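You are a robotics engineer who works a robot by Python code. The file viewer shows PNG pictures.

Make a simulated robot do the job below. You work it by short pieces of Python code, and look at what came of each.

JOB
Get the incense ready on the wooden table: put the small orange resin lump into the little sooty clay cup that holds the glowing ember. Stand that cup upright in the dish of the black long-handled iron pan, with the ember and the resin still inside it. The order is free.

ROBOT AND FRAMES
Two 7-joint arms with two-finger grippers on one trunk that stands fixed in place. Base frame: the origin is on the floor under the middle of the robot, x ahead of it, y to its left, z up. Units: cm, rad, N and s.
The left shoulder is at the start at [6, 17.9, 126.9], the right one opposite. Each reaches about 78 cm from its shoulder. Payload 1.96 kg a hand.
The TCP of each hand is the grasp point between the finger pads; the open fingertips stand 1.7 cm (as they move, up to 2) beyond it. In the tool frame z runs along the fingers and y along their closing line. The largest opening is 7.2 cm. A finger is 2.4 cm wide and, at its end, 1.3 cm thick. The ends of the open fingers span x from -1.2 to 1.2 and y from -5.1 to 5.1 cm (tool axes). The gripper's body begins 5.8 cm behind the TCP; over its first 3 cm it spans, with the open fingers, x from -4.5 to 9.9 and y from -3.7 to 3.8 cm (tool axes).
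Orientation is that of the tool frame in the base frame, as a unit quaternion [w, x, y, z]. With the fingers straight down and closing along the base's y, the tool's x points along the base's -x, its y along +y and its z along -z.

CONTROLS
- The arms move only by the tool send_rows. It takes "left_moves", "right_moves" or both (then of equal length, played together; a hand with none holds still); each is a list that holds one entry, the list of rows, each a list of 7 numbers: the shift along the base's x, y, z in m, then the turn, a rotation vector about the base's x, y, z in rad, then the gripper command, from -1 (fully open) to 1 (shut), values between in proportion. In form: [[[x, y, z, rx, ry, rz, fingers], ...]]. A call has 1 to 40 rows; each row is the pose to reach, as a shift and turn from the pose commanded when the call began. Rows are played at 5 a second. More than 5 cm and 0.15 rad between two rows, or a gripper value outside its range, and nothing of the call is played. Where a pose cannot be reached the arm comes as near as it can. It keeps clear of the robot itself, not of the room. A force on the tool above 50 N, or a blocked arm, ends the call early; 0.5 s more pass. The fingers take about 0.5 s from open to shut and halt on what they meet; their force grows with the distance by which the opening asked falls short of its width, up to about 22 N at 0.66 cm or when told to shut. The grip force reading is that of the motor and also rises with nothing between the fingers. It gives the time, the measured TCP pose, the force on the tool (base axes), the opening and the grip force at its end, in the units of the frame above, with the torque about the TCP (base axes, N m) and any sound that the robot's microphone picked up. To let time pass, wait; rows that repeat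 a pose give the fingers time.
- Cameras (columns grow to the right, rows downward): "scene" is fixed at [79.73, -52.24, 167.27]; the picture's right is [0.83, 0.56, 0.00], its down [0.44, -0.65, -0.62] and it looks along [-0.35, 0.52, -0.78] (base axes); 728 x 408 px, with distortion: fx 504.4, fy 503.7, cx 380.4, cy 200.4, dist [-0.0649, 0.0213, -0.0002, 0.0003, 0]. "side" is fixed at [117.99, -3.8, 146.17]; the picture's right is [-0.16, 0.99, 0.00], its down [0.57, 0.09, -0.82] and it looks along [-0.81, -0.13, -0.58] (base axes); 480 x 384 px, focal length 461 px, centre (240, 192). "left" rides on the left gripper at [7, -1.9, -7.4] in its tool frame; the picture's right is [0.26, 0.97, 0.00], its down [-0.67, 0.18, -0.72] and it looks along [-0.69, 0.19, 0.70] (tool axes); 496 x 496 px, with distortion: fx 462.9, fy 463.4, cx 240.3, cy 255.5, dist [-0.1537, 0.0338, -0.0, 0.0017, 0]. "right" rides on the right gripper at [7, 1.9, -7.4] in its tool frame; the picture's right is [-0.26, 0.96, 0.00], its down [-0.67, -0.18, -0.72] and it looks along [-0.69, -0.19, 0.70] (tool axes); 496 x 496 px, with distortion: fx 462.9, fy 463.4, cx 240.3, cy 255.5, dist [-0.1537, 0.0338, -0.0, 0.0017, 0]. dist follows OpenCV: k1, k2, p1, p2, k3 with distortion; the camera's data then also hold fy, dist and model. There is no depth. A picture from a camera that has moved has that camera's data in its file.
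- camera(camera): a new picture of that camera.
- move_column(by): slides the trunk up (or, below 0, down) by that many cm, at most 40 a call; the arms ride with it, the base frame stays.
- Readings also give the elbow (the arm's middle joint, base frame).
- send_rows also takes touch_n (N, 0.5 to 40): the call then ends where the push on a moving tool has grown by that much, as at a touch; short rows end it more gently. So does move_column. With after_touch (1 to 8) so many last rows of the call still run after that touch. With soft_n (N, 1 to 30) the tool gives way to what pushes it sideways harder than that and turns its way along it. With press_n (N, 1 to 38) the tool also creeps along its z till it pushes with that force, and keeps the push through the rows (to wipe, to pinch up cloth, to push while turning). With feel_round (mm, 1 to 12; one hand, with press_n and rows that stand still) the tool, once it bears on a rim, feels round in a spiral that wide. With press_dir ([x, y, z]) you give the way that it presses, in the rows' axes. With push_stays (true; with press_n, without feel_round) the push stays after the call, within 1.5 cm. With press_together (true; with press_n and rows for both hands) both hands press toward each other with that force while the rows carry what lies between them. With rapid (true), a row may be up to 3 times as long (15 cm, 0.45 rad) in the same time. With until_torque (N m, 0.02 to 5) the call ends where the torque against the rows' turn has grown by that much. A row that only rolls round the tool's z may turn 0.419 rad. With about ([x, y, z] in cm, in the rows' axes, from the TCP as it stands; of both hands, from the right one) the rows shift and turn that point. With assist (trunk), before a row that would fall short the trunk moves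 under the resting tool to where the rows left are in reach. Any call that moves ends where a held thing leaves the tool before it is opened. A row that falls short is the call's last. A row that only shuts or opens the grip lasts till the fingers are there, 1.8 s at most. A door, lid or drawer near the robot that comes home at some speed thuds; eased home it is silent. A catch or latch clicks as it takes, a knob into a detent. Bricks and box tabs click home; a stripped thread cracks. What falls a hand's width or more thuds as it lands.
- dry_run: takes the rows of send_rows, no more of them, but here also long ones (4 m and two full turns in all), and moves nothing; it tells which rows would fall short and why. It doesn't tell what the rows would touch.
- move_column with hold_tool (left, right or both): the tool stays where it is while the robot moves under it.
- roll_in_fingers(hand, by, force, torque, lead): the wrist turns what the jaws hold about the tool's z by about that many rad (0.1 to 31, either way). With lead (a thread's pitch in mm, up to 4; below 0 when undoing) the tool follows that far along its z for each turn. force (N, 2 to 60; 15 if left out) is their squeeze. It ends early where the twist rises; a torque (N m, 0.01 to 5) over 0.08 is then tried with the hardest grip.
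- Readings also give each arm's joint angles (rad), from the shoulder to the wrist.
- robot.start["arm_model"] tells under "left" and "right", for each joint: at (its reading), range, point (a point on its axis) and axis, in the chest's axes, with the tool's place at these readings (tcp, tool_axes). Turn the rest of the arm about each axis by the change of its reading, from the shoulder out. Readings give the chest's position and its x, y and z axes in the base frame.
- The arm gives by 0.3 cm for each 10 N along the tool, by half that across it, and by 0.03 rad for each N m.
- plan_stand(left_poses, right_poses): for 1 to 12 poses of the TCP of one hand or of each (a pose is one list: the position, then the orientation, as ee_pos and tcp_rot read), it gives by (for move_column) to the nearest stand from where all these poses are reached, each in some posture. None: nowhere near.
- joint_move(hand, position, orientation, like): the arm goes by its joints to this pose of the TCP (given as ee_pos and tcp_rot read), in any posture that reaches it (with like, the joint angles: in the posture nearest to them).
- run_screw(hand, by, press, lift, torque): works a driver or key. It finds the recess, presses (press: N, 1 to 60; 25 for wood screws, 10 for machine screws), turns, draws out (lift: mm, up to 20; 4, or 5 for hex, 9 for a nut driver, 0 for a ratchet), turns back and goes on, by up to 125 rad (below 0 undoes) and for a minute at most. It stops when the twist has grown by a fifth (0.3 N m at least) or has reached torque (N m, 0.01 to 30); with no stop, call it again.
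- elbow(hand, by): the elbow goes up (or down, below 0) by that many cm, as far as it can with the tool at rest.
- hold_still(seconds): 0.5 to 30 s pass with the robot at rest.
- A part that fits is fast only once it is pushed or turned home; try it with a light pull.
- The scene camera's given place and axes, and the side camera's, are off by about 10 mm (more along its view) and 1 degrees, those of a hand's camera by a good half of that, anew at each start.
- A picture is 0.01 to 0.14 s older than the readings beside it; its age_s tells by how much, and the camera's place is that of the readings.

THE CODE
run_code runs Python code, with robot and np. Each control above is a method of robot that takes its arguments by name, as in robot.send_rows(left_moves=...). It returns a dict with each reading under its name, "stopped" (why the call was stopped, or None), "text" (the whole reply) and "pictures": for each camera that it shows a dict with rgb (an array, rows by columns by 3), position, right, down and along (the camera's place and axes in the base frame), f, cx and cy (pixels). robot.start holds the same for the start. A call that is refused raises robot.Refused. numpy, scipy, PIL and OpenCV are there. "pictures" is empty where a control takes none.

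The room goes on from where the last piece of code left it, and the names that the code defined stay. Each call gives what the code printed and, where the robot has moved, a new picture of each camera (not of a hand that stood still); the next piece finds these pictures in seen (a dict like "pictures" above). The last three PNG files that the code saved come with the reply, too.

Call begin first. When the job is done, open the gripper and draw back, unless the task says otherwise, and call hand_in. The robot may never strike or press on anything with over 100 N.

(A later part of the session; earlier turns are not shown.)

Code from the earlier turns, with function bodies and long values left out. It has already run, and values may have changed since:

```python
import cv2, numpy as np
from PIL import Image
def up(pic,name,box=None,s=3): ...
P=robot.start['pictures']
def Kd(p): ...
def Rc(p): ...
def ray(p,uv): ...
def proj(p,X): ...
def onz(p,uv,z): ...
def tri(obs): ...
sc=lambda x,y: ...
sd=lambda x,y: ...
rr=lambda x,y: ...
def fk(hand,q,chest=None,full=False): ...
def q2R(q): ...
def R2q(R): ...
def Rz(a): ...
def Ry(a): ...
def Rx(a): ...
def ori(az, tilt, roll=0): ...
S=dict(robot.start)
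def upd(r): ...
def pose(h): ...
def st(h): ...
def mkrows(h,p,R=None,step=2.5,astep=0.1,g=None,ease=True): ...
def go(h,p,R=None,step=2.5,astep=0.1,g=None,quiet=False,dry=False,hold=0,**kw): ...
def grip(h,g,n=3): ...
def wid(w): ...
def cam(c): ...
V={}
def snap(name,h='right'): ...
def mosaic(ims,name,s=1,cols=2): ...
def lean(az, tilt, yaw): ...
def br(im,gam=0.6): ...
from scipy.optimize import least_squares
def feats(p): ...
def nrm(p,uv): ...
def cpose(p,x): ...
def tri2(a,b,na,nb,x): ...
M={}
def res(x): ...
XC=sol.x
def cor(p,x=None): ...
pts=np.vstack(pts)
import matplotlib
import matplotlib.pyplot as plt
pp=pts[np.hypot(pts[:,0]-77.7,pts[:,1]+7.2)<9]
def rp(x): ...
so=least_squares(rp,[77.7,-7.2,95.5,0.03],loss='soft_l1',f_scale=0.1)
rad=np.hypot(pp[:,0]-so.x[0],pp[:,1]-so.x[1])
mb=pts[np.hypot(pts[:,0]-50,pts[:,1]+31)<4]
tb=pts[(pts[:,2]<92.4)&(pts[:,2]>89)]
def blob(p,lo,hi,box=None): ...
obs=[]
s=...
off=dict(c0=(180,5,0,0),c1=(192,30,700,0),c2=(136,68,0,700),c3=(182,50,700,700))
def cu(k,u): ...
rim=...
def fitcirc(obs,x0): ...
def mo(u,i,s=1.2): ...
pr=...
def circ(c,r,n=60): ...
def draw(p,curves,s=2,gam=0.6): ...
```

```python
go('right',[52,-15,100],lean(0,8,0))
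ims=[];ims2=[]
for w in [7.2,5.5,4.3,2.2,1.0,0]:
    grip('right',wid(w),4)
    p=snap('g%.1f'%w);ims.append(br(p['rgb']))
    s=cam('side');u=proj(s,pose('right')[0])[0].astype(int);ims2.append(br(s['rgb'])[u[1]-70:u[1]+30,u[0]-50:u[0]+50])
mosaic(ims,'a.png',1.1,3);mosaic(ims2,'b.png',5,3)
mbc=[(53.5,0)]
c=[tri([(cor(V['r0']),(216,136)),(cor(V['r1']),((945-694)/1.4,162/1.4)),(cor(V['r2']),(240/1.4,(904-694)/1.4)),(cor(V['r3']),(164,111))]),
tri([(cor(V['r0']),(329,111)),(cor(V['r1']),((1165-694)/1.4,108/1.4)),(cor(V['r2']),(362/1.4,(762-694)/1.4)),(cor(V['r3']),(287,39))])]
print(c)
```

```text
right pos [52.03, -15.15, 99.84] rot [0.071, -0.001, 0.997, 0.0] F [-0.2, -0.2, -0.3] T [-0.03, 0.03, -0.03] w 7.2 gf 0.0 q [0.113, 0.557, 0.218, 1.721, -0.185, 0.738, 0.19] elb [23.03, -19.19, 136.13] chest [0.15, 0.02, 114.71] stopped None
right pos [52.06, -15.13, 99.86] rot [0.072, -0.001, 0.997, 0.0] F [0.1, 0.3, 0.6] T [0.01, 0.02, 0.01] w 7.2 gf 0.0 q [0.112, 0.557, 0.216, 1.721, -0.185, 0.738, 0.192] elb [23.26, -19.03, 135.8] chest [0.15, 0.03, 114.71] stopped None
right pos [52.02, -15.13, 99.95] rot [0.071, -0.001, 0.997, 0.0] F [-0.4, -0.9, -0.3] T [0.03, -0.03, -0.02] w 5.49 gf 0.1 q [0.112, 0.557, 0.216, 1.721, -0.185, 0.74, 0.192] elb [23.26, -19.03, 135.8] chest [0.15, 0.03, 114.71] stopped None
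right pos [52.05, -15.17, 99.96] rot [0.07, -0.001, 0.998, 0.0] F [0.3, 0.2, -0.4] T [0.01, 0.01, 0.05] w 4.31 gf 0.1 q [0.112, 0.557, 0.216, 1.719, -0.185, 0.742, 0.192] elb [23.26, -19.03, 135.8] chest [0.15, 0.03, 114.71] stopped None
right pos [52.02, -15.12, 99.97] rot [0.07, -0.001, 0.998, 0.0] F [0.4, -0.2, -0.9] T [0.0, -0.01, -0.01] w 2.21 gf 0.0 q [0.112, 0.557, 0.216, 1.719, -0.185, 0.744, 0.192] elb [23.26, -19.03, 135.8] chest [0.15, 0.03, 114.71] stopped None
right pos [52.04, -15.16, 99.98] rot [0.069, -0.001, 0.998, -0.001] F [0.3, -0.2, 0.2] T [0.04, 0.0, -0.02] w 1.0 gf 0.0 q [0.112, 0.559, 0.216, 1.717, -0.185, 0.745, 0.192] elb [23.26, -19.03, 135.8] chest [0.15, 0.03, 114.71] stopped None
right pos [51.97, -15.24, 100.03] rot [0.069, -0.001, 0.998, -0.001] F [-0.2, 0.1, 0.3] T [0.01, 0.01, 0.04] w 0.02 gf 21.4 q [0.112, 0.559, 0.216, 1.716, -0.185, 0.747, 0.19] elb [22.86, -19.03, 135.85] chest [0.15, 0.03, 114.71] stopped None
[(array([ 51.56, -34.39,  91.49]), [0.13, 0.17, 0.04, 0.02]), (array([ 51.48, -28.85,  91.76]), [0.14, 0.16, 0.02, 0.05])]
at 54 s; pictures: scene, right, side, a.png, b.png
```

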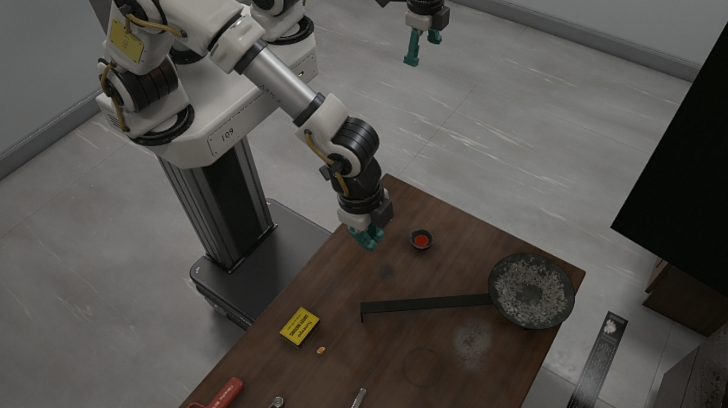

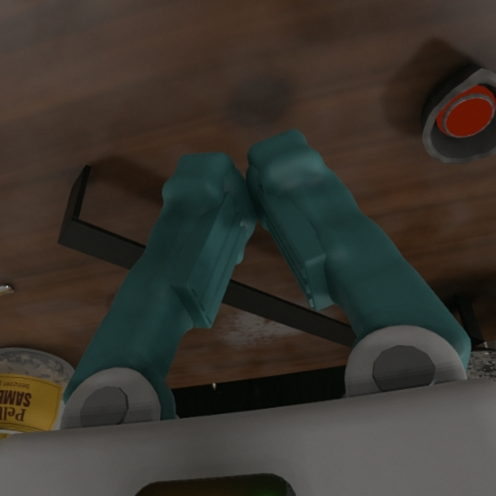

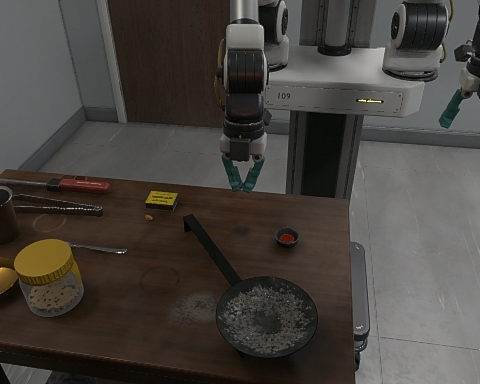

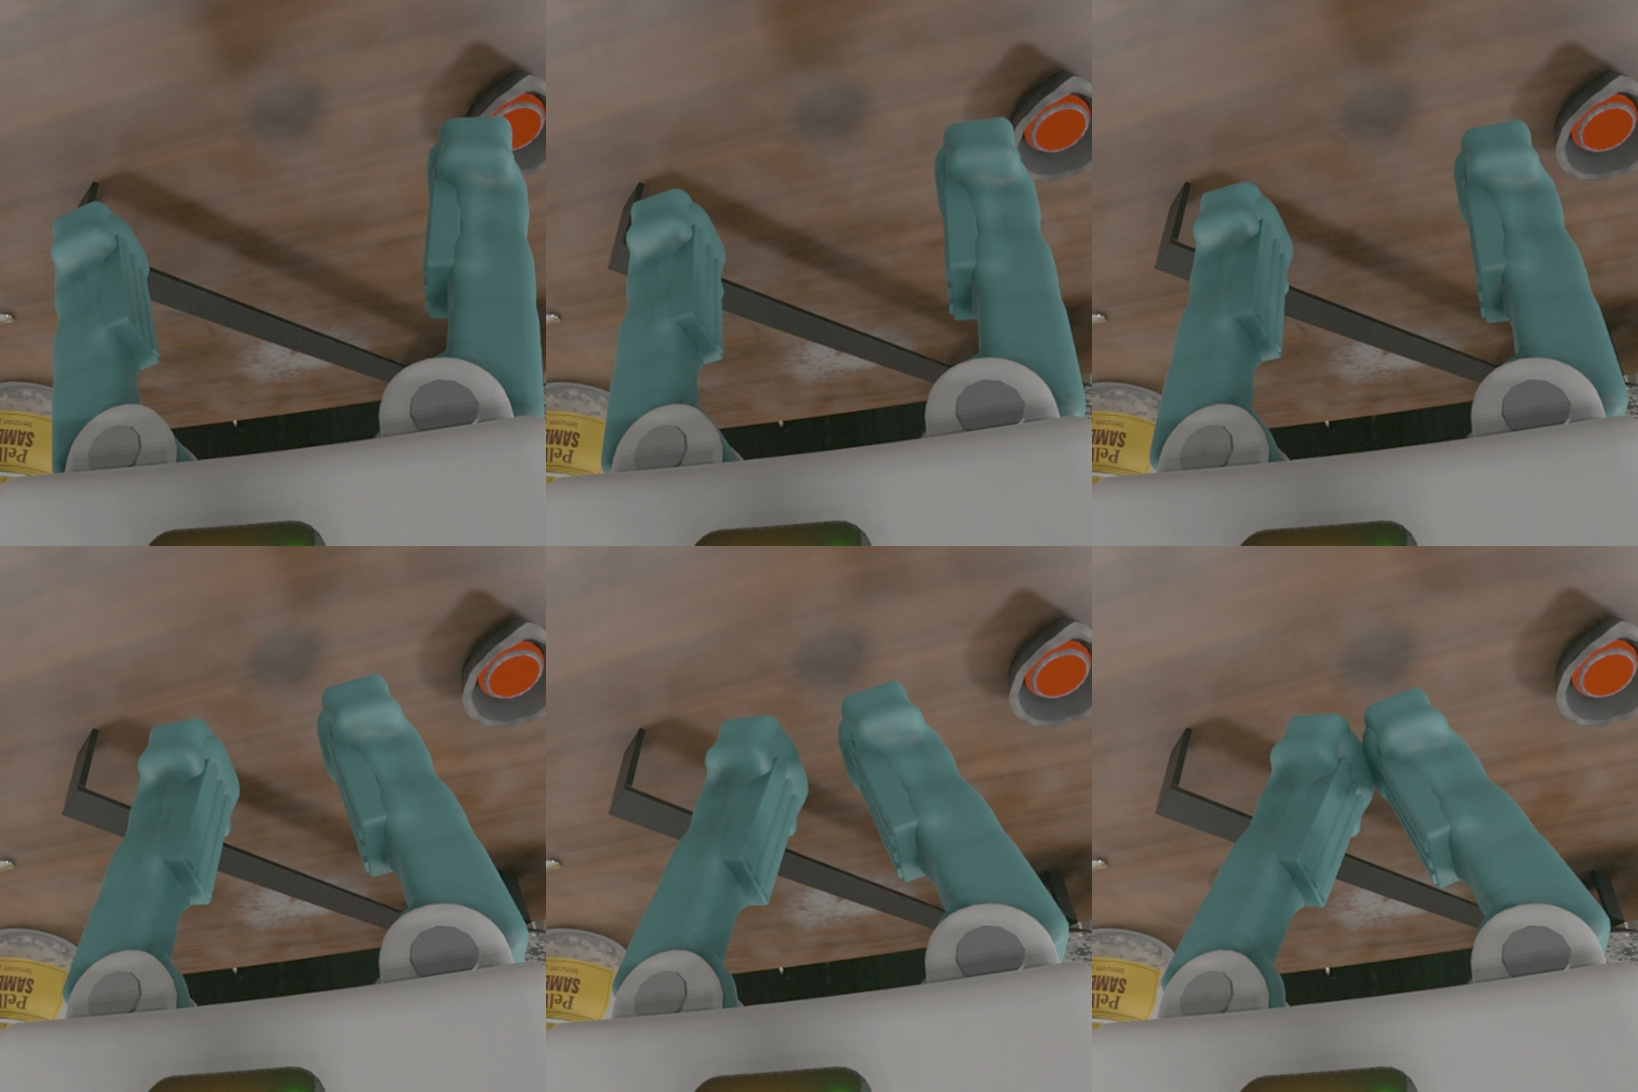

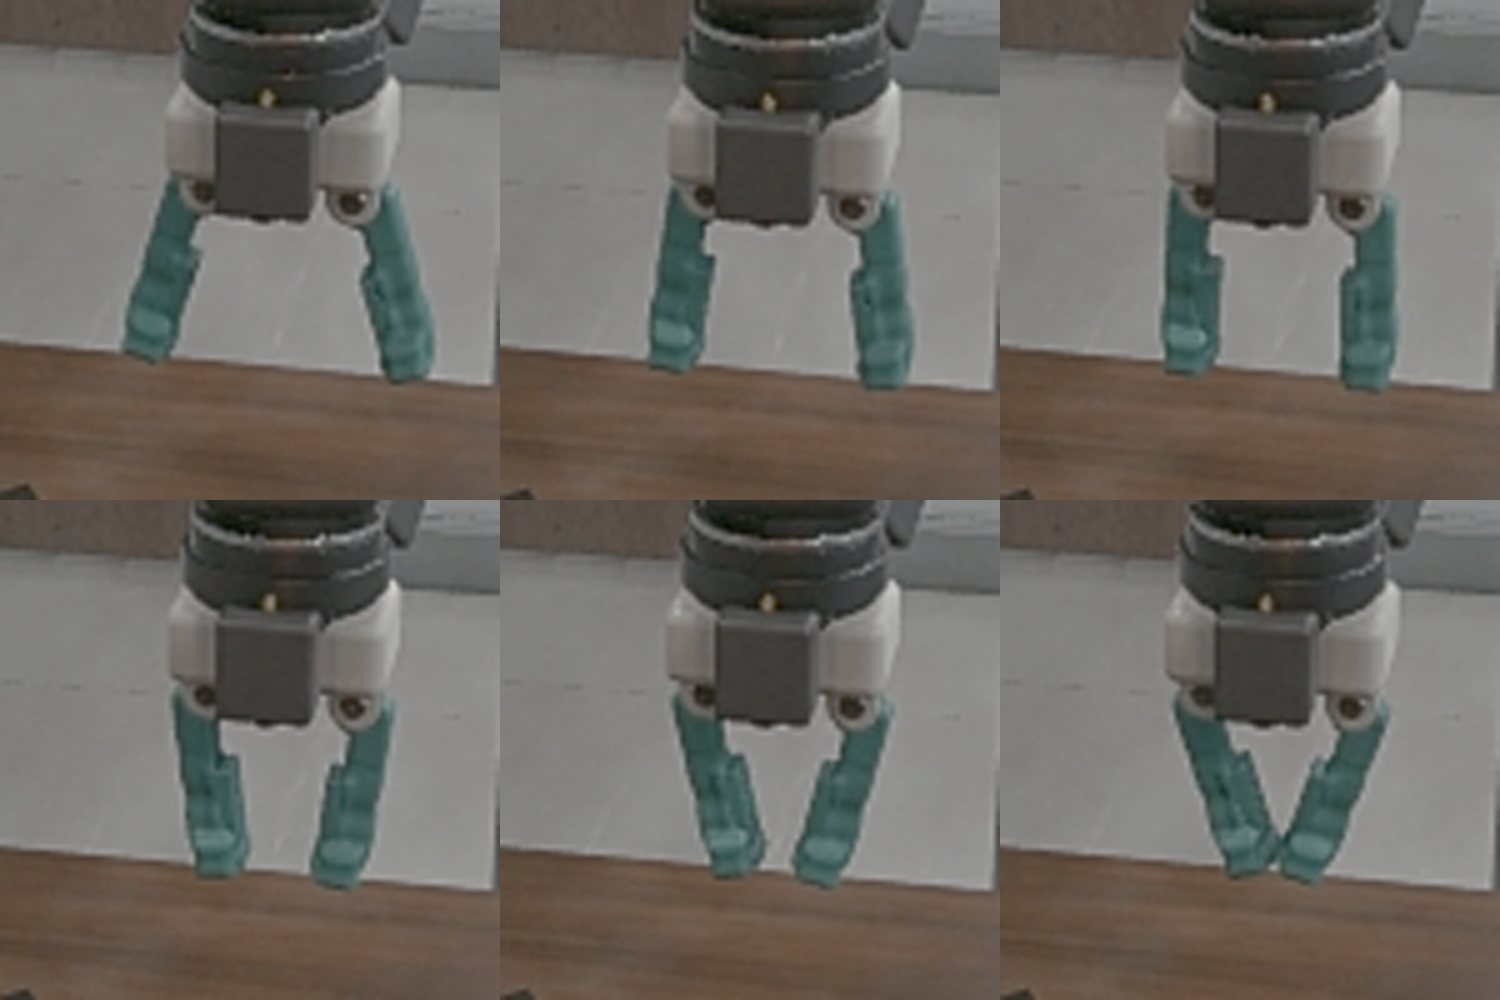

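```python
grip('right',wid(1.0))
go('right',[52,-13,99],lean(0,8,80))
go('left',[50,6,103],ori(-85,35),dry=True)
```

```text
right pos [52.0, -15.15, 99.78] rot [0.068, -0.001, 0.998, -0.001] F [0.0, 0.7, 0.1] T [0.0, 0.05, 0.02] w 1.02 gf 0.1 q [0.11, 0.56, 0.216, 1.716, -0.185, 0.745, 0.192] elb [23.11, -18.86, 135.99] chest [0.15, 0.03, 114.71] stopped None
right pos [52.05, -13.15, 99.21] rot [0.054, -0.642, 0.764, -0.044] F [0.4, 0.2, 0.5] T [-0.01, -0.02, 0.01] w 1.02 gf 0.1 q [0.281, 0.627, 0.496, 1.71, -0.435, 0.764, -0.984] elb [24.15, -21.57, 134.93] chest [0.14, 0.03, 114.71] stopped None
every row is in reach
at 60 s; pictures: scene, right, side
```

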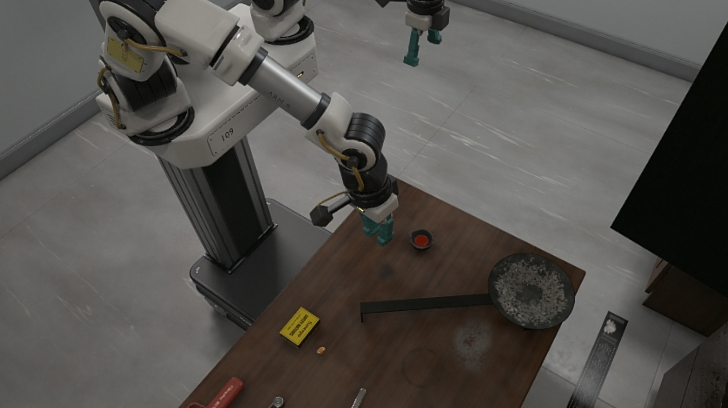

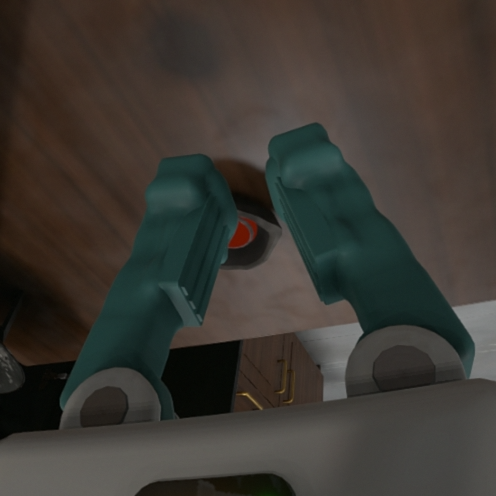

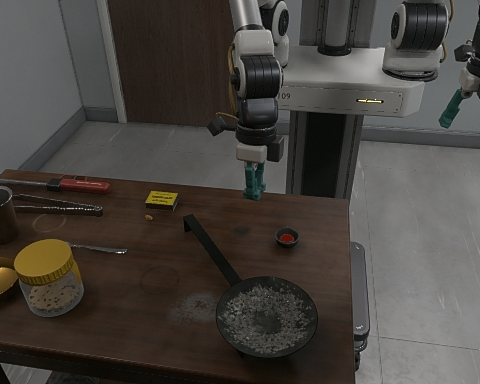

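```python
go('left',[52,0,101],ori(-90,35))
p=snap('L0','left')
up({'rgb':br(p['rgb'])},'a.png',None,2.5)
```

```text
left pos [52.06, 0.04, 101.16] rot [0.212, 0.675, 0.674, -0.211] F [-0.9, -0.7, 0.7] T [-0.01, 0.0, -0.02] w 7.24 gf 0.1 q [0.127, 0.719, 0.38, 1.564, 0.476, 0.85, -1.73] elb [26.13, 19.15, 132.78] chest [0.31, -0.01, 114.76] stopped None
at 65 s; pictures: scene, left, side, a.png
```

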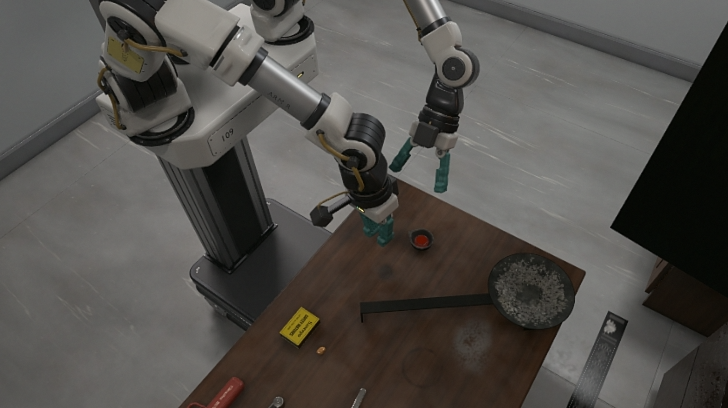

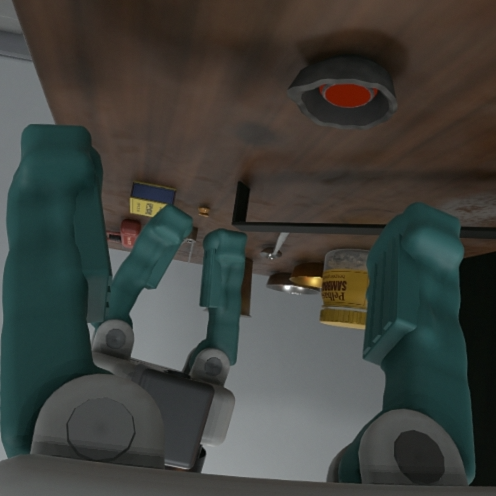

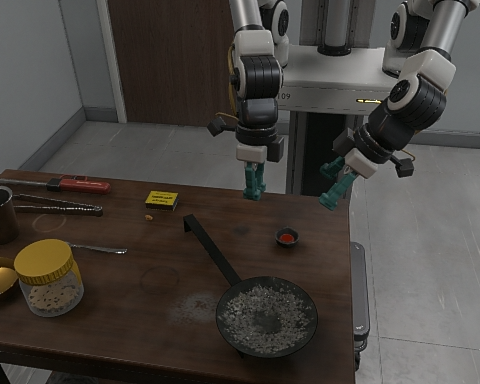

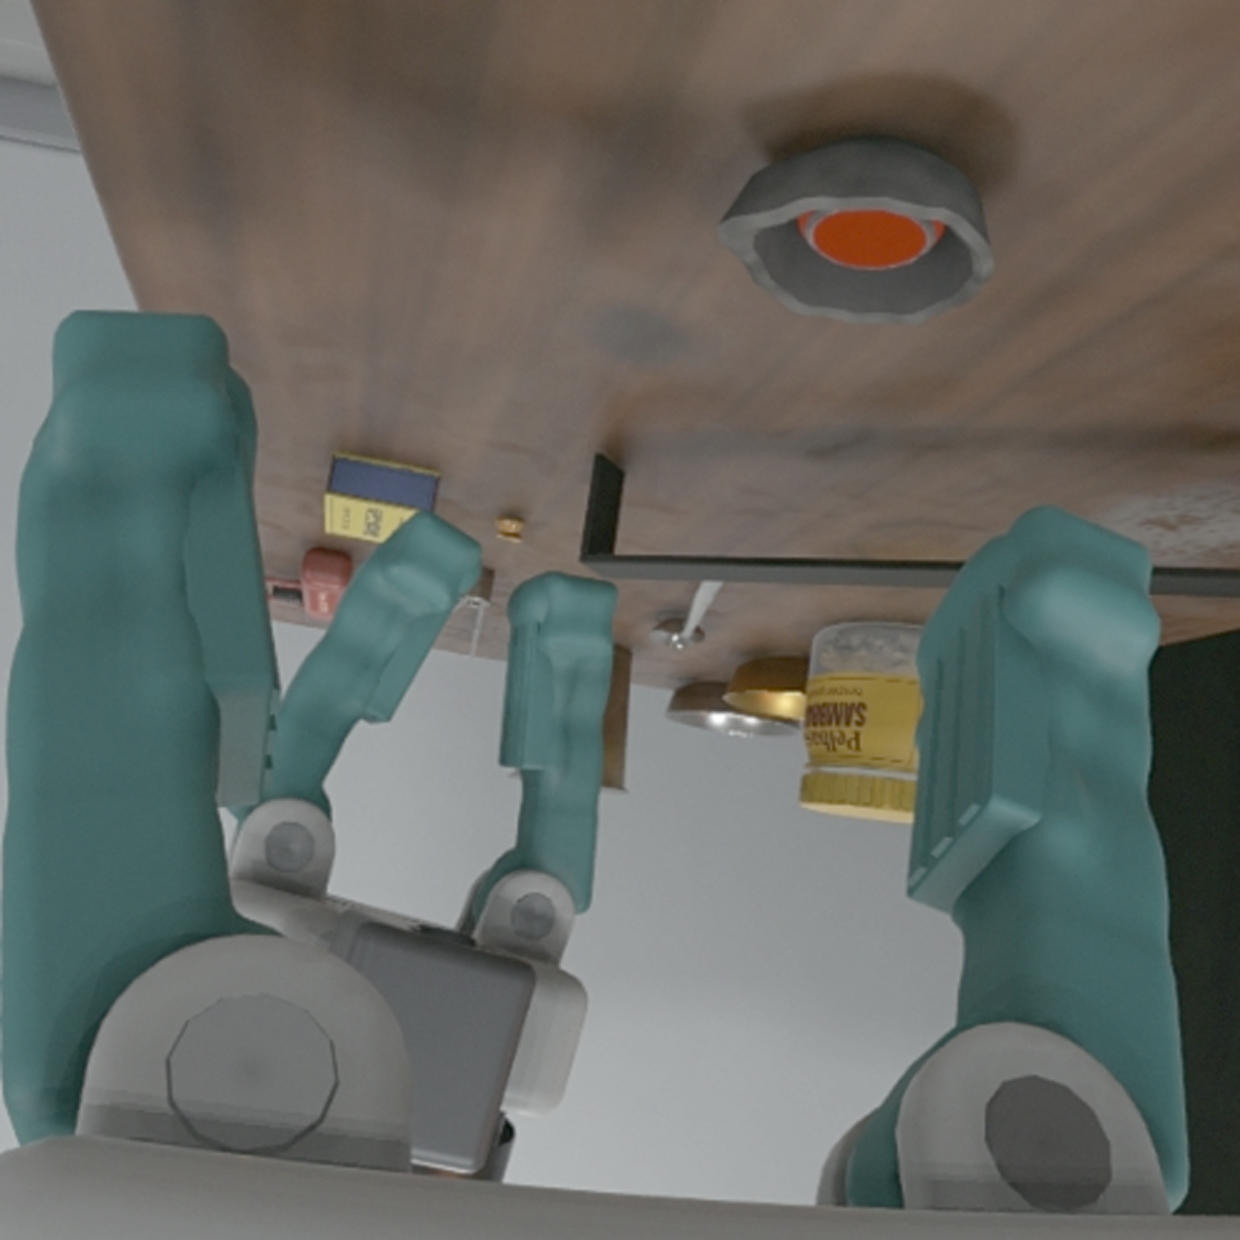

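```python
def rect(p,o,ex,ey,xr,yr,s=80,grid=1.0,gam=0.6):
    xs=np.arange(xr[0],xr[1],1/s);ys=np.arange(yr[0],yr[1],1/s)
    X,Y=np.meshgrid(xs,ys);W=np.array(o)+X.reshape(-1,1)*np.array(ex)+Y.reshape(-1,1)*np.array(ey)
    K,d=Kd(p);c=(W-p['position'])@Rc(p);n=c[:,:2]/c[:,2:];r2=(n**2).sum(1,keepdims=True)
    n=n*(1+d[0]*r2+d[1]*r2**2)+np.c_[2*d[2]*n[:,0]*n[:,1]+d[3]*(r2[:,0]+2*n[:,0]**2),d[2]*(r2[:,0]+2*n[:,1]**2)+2*d[3]*n[:,0]*n[:,1]]
    u=(n*[K[0,0],K[1,1]]+K[:2,2]).astype(np.float32).reshape(*X.shape,2)
    im=cv2.remap(br(p['rgb'],gam),u[...,0],u[...,1],cv2.INTER_CUBIC)
    if grid:
        ov=im.copy()
        for g in np.arange(np.ceil(xr[0]/grid)*grid,xr[1],grid):
            i=int(round((g-xr[0])*s));cv2.line(ov,(i,0),(i,im.shape[0]),(255,255,0),1);cv2.putText(im,'%g'%g,(i+2,12),0,.45,(255,255,255),1);cv2.putText(ov,'%g'%g,(i+2,12),0,.45,(255,255,255),1)
        for g in np.arange(np.ceil(yr[0]/grid)*grid,yr[1],grid):
            i=int(round((g-yr[0])*s));cv2.line(ov,(0,i),(im.shape[1],i),(255,255,0),1);cv2.putText(im,'%g'%g,(2,i-2),0,.45,(255,255,255),1);cv2.putText(ov,'%g'%g,(2,i-2),0,.45,(255,255,255),1)
        im=cv2.addWeighted(im,.7,ov,.3,0)
    return im
go('right',[54.5,-9,100],lean(0,8,98))
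p=snap('L1','left');tp,TR=pose('right')
a=rect(p,tp,TR[:,1],TR[:,2],(-4,4),(-6,3.5))
grip('right',wid(4.3));p=snap('L2','left');tp,TR=pose('right')
b=rect(p,tp,TR[:,1],TR[:,2],(-4,4),(-6,3.5))
mosaic([a,b],'a.png')
p=cor(snap('g43b'));
mosaic([rect(p,tp-2.15*TR[:,1],TR[:,0],TR[:,2],(-3,3),(-6,3.5))],'b.png',1,1)
```

```text
right pos [54.51, -8.78, 100.03] rot [-0.046, 0.754, -0.654, 0.053] F [-0.1, 0.7, 0.5] T [-0.01, -0.01, 0.01] w 1.02 gf 0.1 q [0.206, 0.719, 0.55, 1.55, -0.508, 0.866, -1.194] elb [25.84, -20.01, 133.4] chest [0.32, -0.0, 114.76] stopped None
right pos [54.49, -8.86, 99.86] rot [-0.046, 0.754, -0.654, 0.053] F [0.5, 0.1, 0.5] T [-0.01, 0.03, -0.02] w 4.29 gf 0.0 q [0.204, 0.719, 0.55, 1.552, -0.508, 0.867, -1.194] elb [25.84, -20.01, 133.4] chest [0.32, -0.0, 114.76] stopped None
at 68 s; pictures: scene, right, side, a.png, b.png
```

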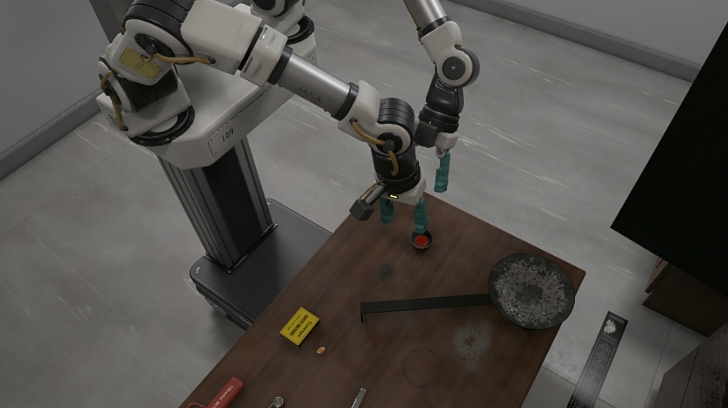

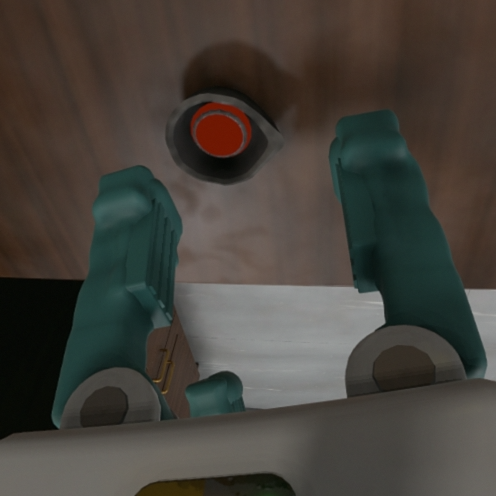

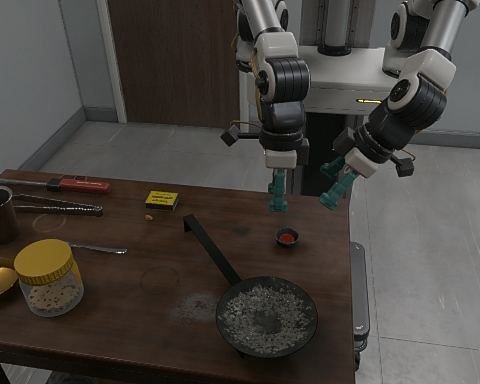

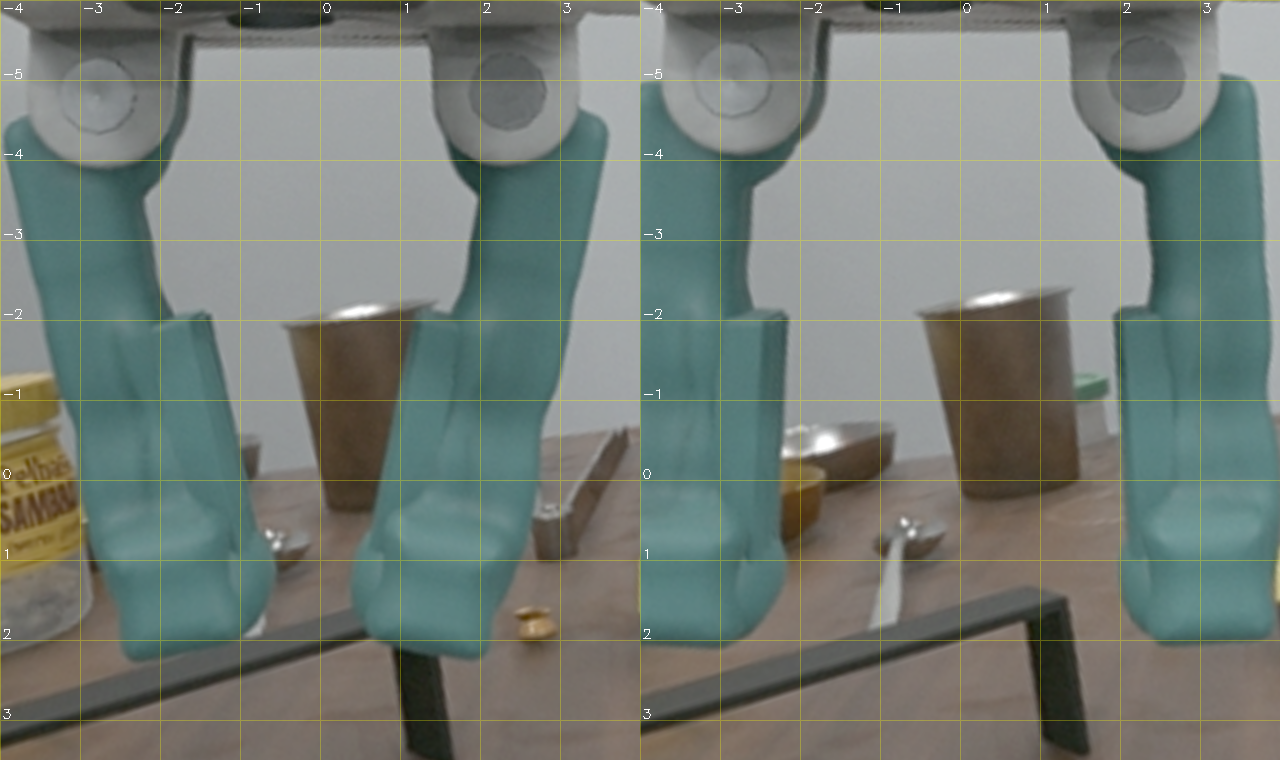

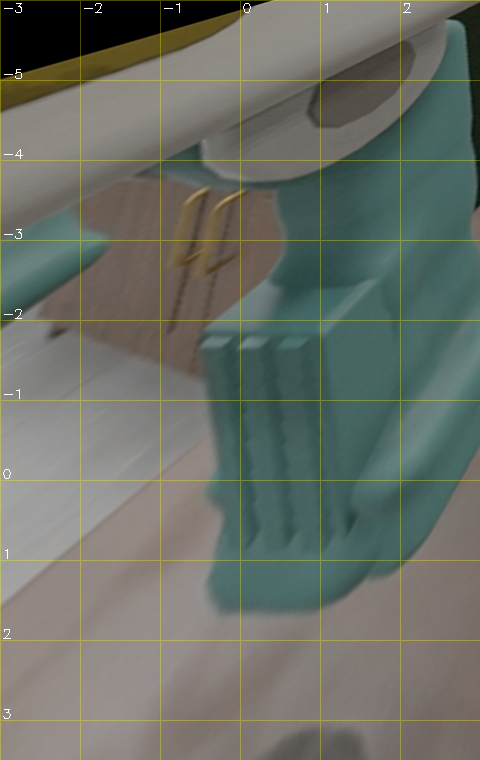

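```python
def rz_(k,u):
    o=dict(r1=(217,130,360,0),r2=(224,119,720,0),r4=(229,57,360,360),r3=(211,105,0,360))[k]
    return (o[0]+(u[0]-o[2]+.5)/6-.5,o[1]+(u[1]-o[3]+.5)/6-.5)
for k,us in dict(r1=[(428,195),(625,270)],r2=[(809,243),(995,228)],r3=[(78,572),(268,605)],r4=[(465,480),(545,665)]).items():
    a,b=[onz(cor(V[k]),rz_(k,u),90.9) for u in us];d=b-a
    print(k,(a+b)/2,np.linalg.norm(d),np.degrees(np.arctan2(d[1],d[0])))
go('right',[53,-18,102],lean(0,5,50),g=wid(2.4))
go('right',[54.65,-32.7,96],lean(-15,3,40))
p=snap('r5');tp,TR=pose('right')
cc,s=blob(p,(8,130,70),(22,255,255));print(cc,s,onz(cor(p),(s[0]+(s[2]-1)/2,s[1]+(s[3]-1)/2),90.55))
```

```text
r1 [ 54.837 -32.712  90.9  ] 1.4473465341078988 50.030276761213194
r2 [ 54.717 -32.851  90.9  ] 1.3522984694293505 44.752435080619335
r3 [ 54.744 -32.845  90.9  ] 1.3923672494319181 46.706604856022196
r4 [ 54.78  -32.844  90.9  ] 1.4809940579818395 56.42886972925706
right pos [53.0, -18.0, 102.14] rot [0.039, -0.42, 0.906, -0.018] F [-0.1, 0.0, -0.1] T [0.02, -0.02, -0.04] w 2.4 gf 0.1 q [0.332, 0.602, 0.429, 1.611, -0.309, 0.904, -0.667] elb [23.34, -22.47, 135.38] chest [0.34, -0.08, 114.9] stopped None
right pos [54.61, -32.73, 96.03] rot [0.024, -0.342, 0.939, -0.012] F [1.1, -0.3, 0.4] T [-0.02, 0.0, -0.02] w 2.4 gf 0.0 q [0.517, 0.855, 0.321, 1.372, -0.297, 0.906, -0.827] elb [25.96, -28.15, 130.16] chest [0.35, -0.13, 114.9] stopped None
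[ 19.225 400.361] [   0  360   45   79 2208] [ 81.946 -38.3    90.55 ]
at 74 s; pictures: scene, right, side
```

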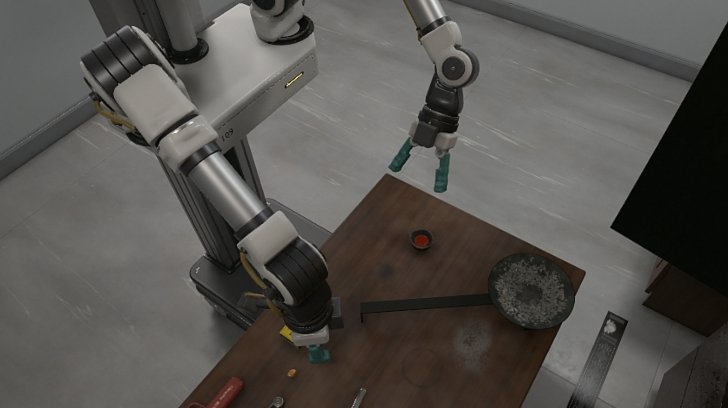

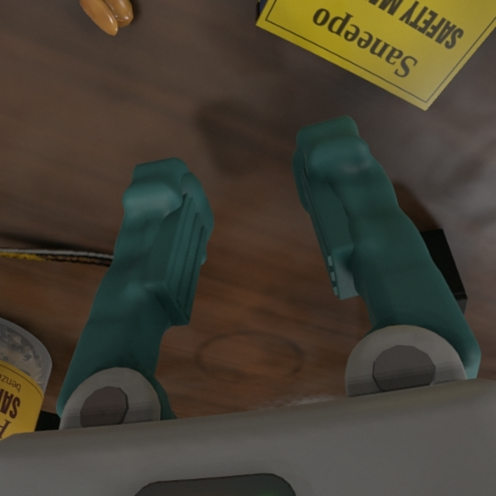

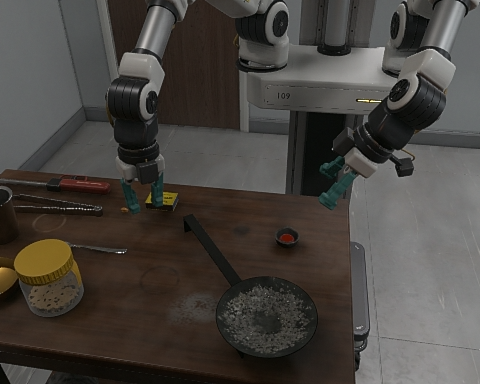

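```python
print(S['text'])
go('right',[51,-36,100],lean(-15,8,0)); snap('n0')
s1=cam('scene');s2=cam('side')
def diff(a,b): return np.clip(np.abs(a['rgb'].astype(int)-b['rgb'].astype(int))*4,0,255).astype(np.uint8)
Image.fromarray(cv2.resize(diff(s1,P['scene']),None,fx=1.7,fy=1.7)).save('a.png')
Image.fromarray(cv2.resize(diff(s2,P['side']),None,fx=2,fy=2)).save('b.png')
```

```text
time_s: 73.9
left_ee_pos: [52.03, -0.01, 101.15]
left_tcp_rot: [0.212, 0.675, 0.674, -0.211]
left_force: [1.1, -0.3, 0.7]
left_ft_torque: [0.0, -0.03, 0.01]
left_grip_width: 7.24
left_finger_force: 0.1
left_joint angles: [0.127, 0.719, 0.38, 1.566, 0.476, 0.846, -1.731]
left_elbow: [26.04, 19.5, 133.28]
right_ee_pos: [54.61, -32.73, 96.03]
right_tcp_rot: [0.024, -0.342, 0.939, -0.012]
right_force: [1.1, -0.3, 0.4]
right_ft_torque: [-0.02, 0.0, -0.02]
right_grip_width: 2.4
right_finger_force: 0.0
right_joint angles: [0.517, 0.855, 0.321, 1.372, -0.297, 0.906, -0.827]
right_elbow: [25.96, -28.15, 130.16]
right joints allow a turn about the tool's z of: [4.189, -2.269]
trunk travel left (down, up): [-69.4, 29.6]
chest position: [0.35, -0.13, 114.9]
chest axes: [[1.0, 0.0, -0.0025], [0.0, 1.0, 0.0007], [0.0025, -0.0007, 1.0]]
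right pos [51.12, -35.97, 99.91] rot [0.064, 0.0, 0.998, -0.021] F [0.7, -0.8, 0.4] T [-0.01, 0.0, 0.02] w 2.4 gf 0.0 q [0.525, 0.635, 0.183, 1.587, -0.138, 0.798, -0.297] elb [22.64, -26.61, 134.87] chest [0.34, -0.13, 114.9] stopped None
at 77 s; pictures: scene, right, side, a.png, b.png
```

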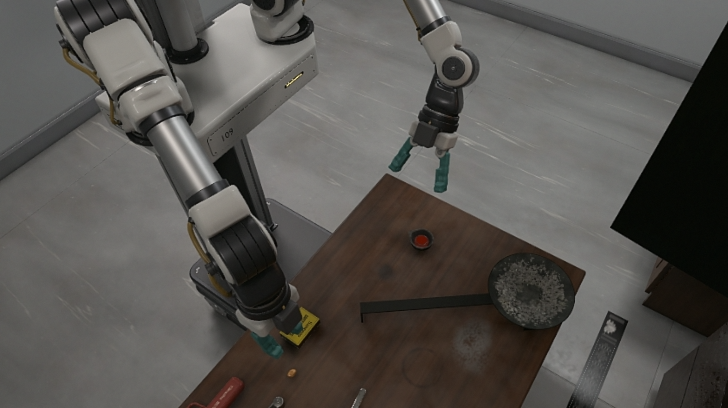

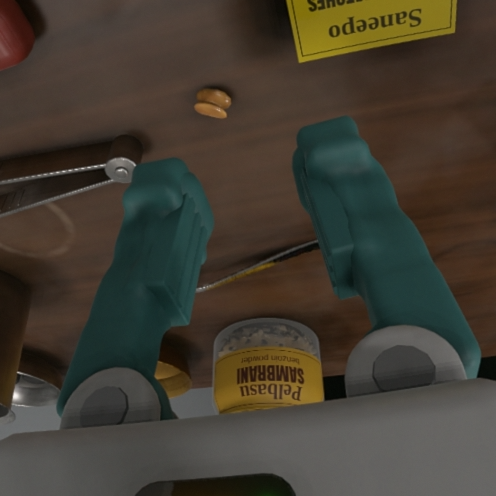

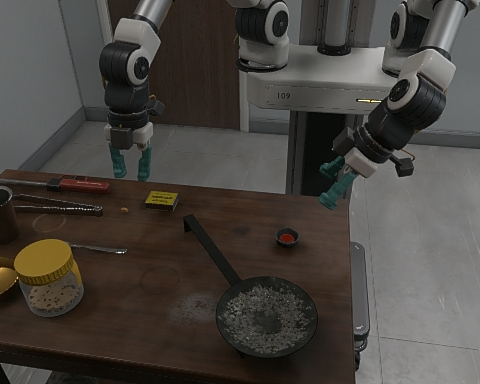

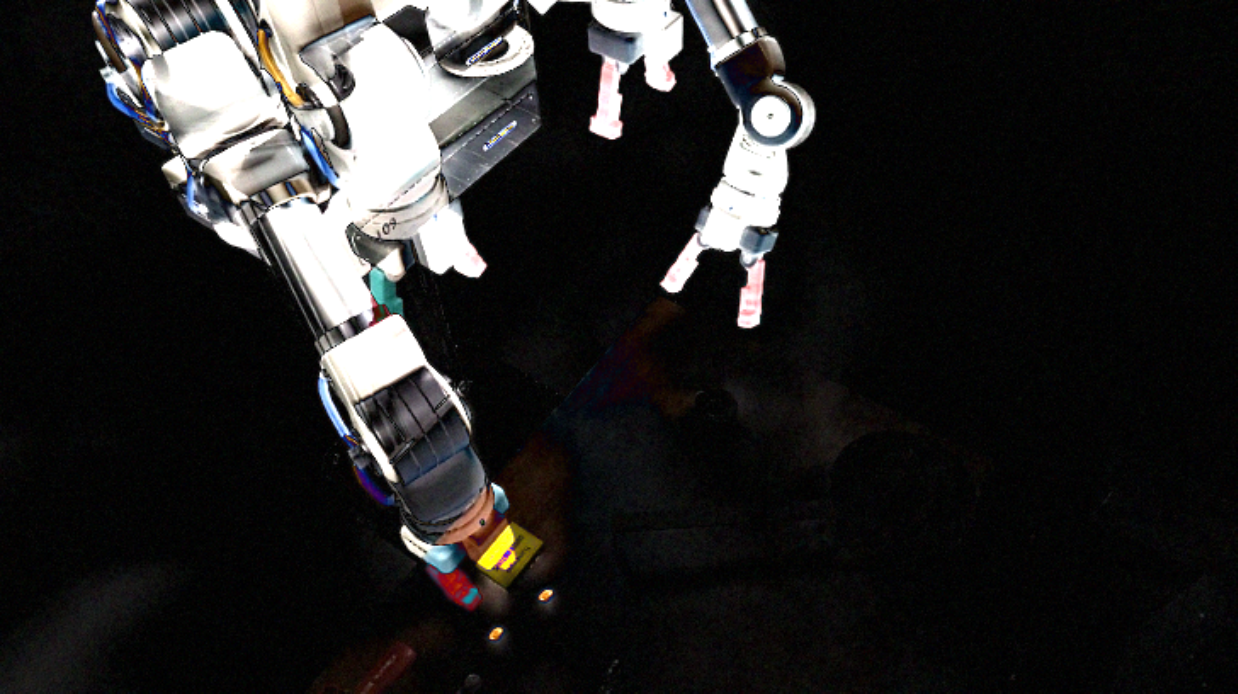

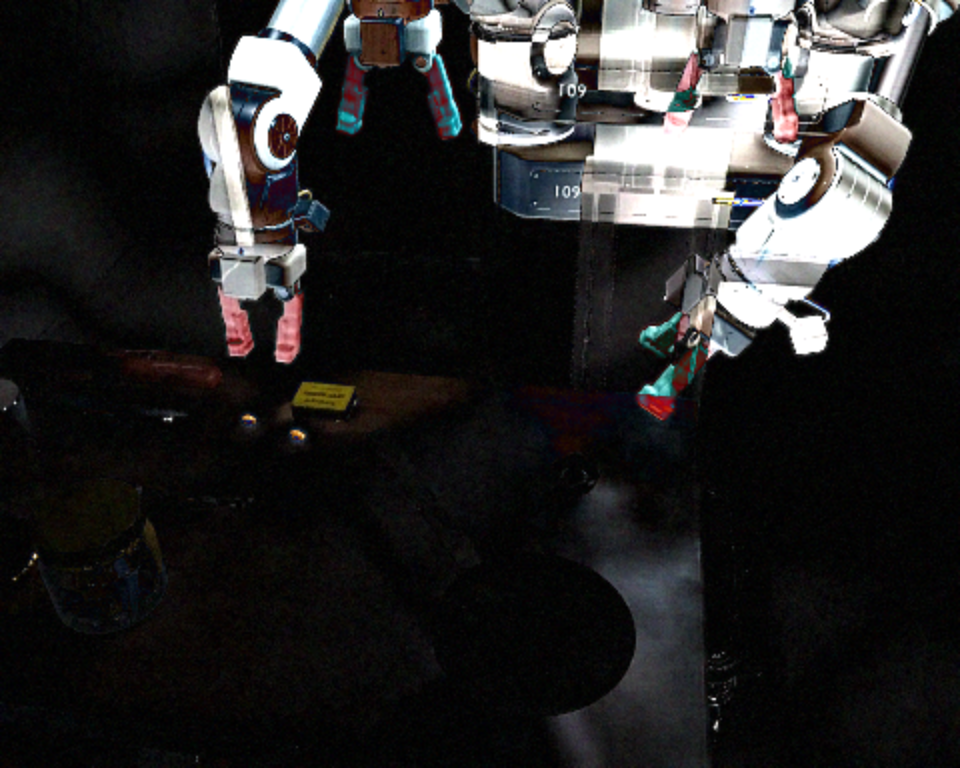

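```python
def resin(p,guess):
    c=proj(cor(p),guess)[0].astype(int)
    cc,s=blob(p,(8,130,70),(22,255,255),(max(0,c[0]-45),max(0,c[1]-45),c[0]+45,c[1]+45))
    return (s[0]+(s[2]-1)/2,s[1]+(s[3]-1)/2)
g0=onz(cor(V['n0']),(213,103),90.55);print(g0)
print('tongs hinge',onz(cor(V['n0']),(121,170),92.0),onz(cor(V['n0']),(127,140),90.1),'box',onz(cor(V['n0']),(300,62),91.6))
go('right',[g0[0]+0.3,g0[1]+0.5,97.5],lean(-20,4,45)); snap('n1')
obs=[(cor(V[k]),resin(V[k],g0)) for k in ['n0','n1']]
print(tri(obs),[onz(p,u,90.55) for p,u in obs])
```

```text
[ 53.13  -38.087  90.55 ]
tongs hinge [ 54.345 -42.647  92.   ] [ 54.216 -42.644  90.1  ] box [ 51.598 -34.251  91.6  ]
right pos [53.36, -37.68, 97.55] rot [0.024, -0.384, 0.923, -0.023] F [0.3, -0.3, -0.2] T [0.0, -0.02, -0.01] w 2.4 gf 0.1 q [0.609, 0.829, 0.321, 1.361, -0.295, 0.925, -1.012] elb [24.98, -29.77, 130.86] chest [0.23, 0.02, 114.88] stopped None
(array([ 53.  , -38.03,  90.83]), [0.0, 0.0]) [array([ 53.177, -38.102,  90.55 ]), array([ 53.123, -37.966,  90.55 ])]
at 79 s; pictures: scene, right, side
```

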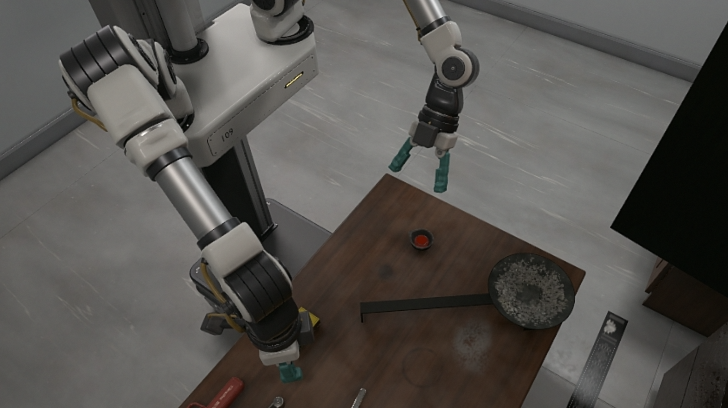

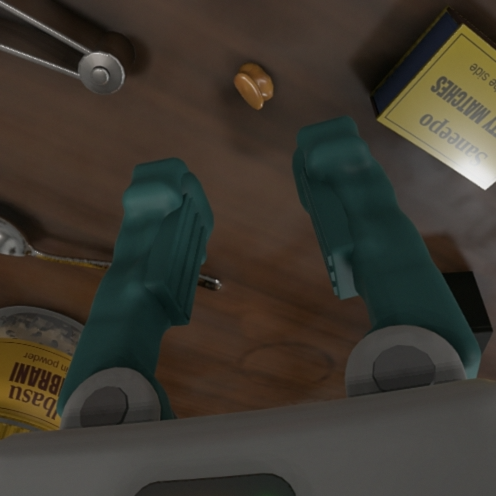

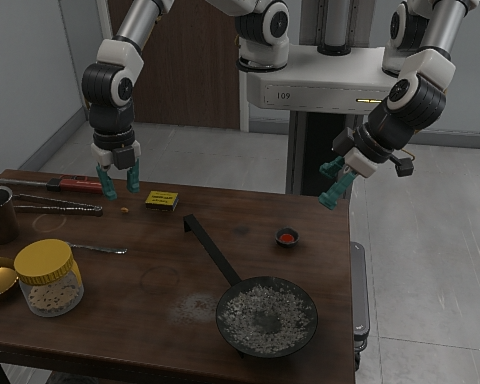

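```python
RG=lean(-20,1,48)
def above(tip,R,d=1.3): return np.array(tip)-R[:,2]*d
go('right',[53.15,-38.05,93.8],RG,step=1.2,g=wid(2.2),hold=1); p=snap('n2')
u=resin(p,[53.15,-38.05,90.55]);print(u,onz(cor(p),u,90.55))
print(tri([(cor(V[k]),resin(V[k],g0)) for k in ['n0','n1','n2']]))
tp,TR=pose('right')
Image.fromarray(draw(cor(p),[np.array([tp+TR[:,2]*z for z in np.linspace(1.25,3.25,5)])])).save('a.png')
```

```text
right pos [53.06, -37.96, 93.82] rot [0.008, -0.407, 0.913, -0.006] F [0.2, 0.0, 0.2] T [0.0, -0.02, -0.01] w 2.2 gf 0.0 q [0.606, 0.932, 0.314, 1.307, -0.311, 0.927, -1.066] elb [26.05, -30.24, 128.26] chest [0.23, 0.01, 114.88] stopped None
(np.float64(242.0), np.float64(159.0)) [ 53.105 -38.336  90.55 ]
(array([ 53.22, -38.11,  90.4 ]), [0.05, 0.18, 0.16])
at 82 s; pictures: scene, right, side, a.png
```

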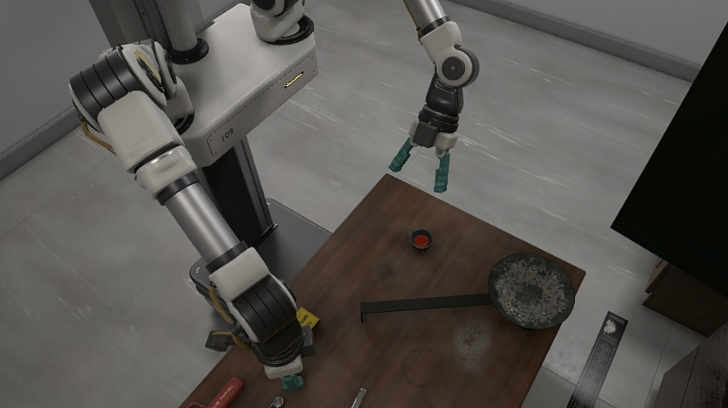

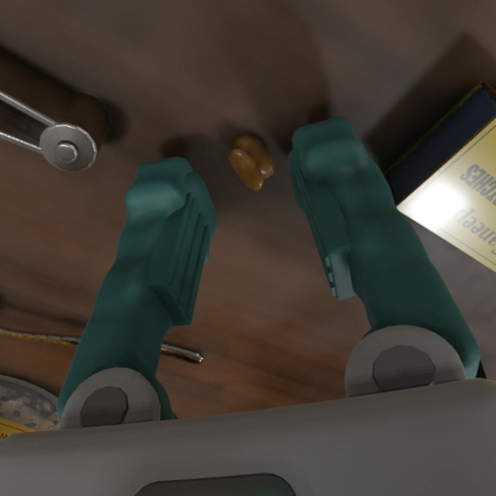

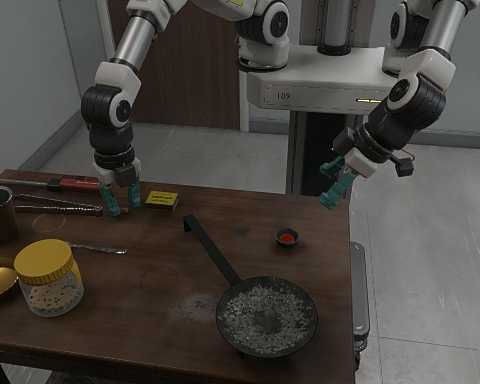

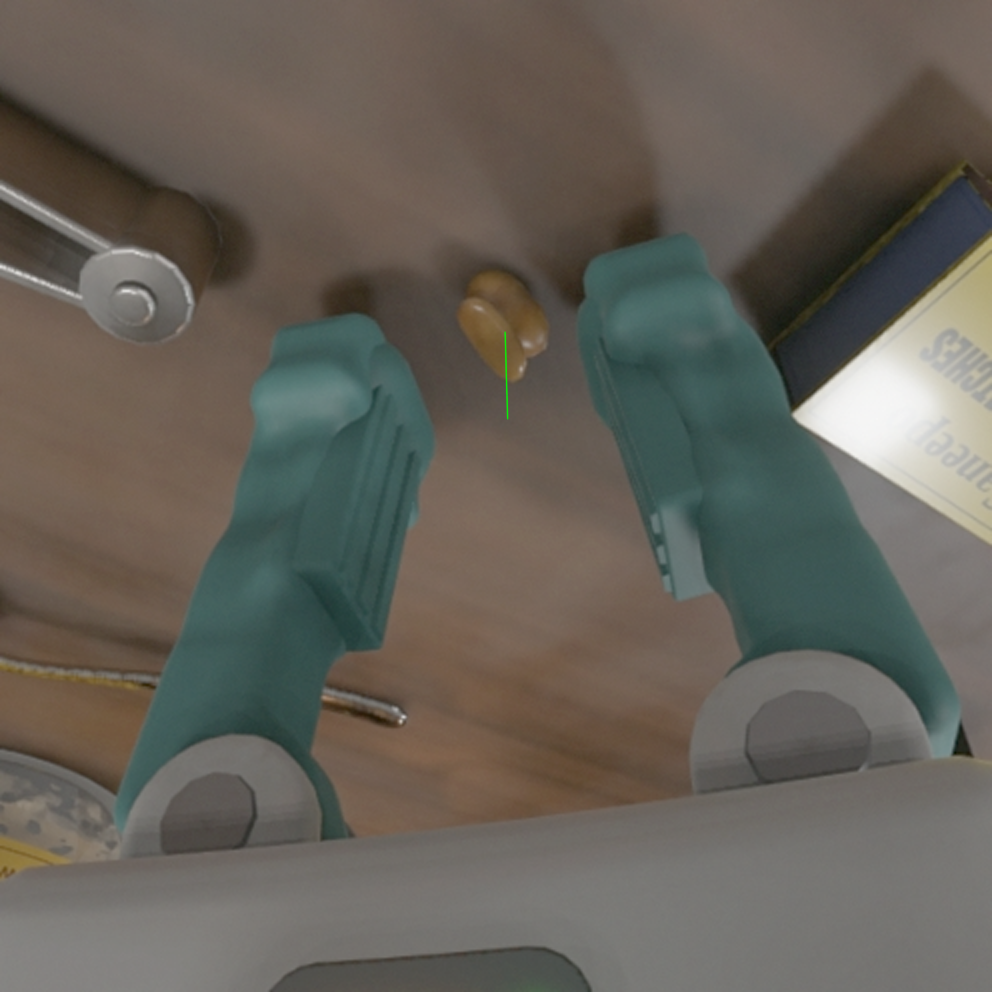

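```python
print(onz(cor(V['n2']),(252,162),90.55))
r=go('right',[53.08,-38.1,91.3],RG,step=0.2,touch_n=3)
p=snap('n3');up({'rgb':br(p['rgb'])},'a.png',(120,80,400,330),4)
```

```text
[ 53.034 -38.035  90.55 ]
right pos [53.1, -38.01, 92.89] rot [0.008, -0.407, 0.913, -0.006] F [1.1, 0.7, 0.6] T [0.05, 0.0, 0.0] w 2.2 gf 0.1 q [0.604, 0.955, 0.309, 1.3, -0.314, 0.911, -1.068] elb [26.33, -30.56, 127.75] chest [0.23, 0.03, 114.87] stopped stopped in row 9 (right hand): the force on the tool changed by as much as was asked; the commanded pose now lies on the row's line, as far along as the tool got
time_s: 84.0
left_ee_pos: [52.1, -0.07, 101.1]
left_tcp_rot: [0.212, 0.675, 0.674, -0.211]
left_force: [0.4, 0.2, 0.5]
left_ft_torque: [-0.02, 0.0, 0.04]
left_grip_width: 7.24
left_finger_force: 0.1
left_joint angles: [0.127, 0.721, 0.38, 1.566, 0.476, 0.848, -1.731]
left_elbow: [26.04, 19.5, 133.28]
right_ee_pos: [53.1, -38.01, 92.89]
right_tcp_rot: [0.008, -0.407, 0.913, -0.006]
right_force: [1.1, 0.7, 0.6]
right_ft_torque: [0.05, 0.0, 0.0]
right_grip_width: 2.2
right_finger_force: 0.1
right_joint angles: [0.604, 0.955, 0.309, 1.3, -0.314, 0.911, -1.068]
right_elbow: [26.33, -30.56, 127.75]
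right joints allow a turn about the tool's z of: [4.538, -2.094]
trunk travel left (down, up): [-69.4, 29.6]
chest position: [0.23, 0.03, 114.87]
chest axes: [[1.0, 0.0, -0.0025], [0.0, 1.0, 0.0007], [0.0025, -0.0007, 1.0]]
stopped in row 9 (right hand): the force on the tool changed by as much as was asked; the commanded pose now lies on the row's line, as far along as the tool got
at 84 s; pictures: scene, right, side, a.png
```

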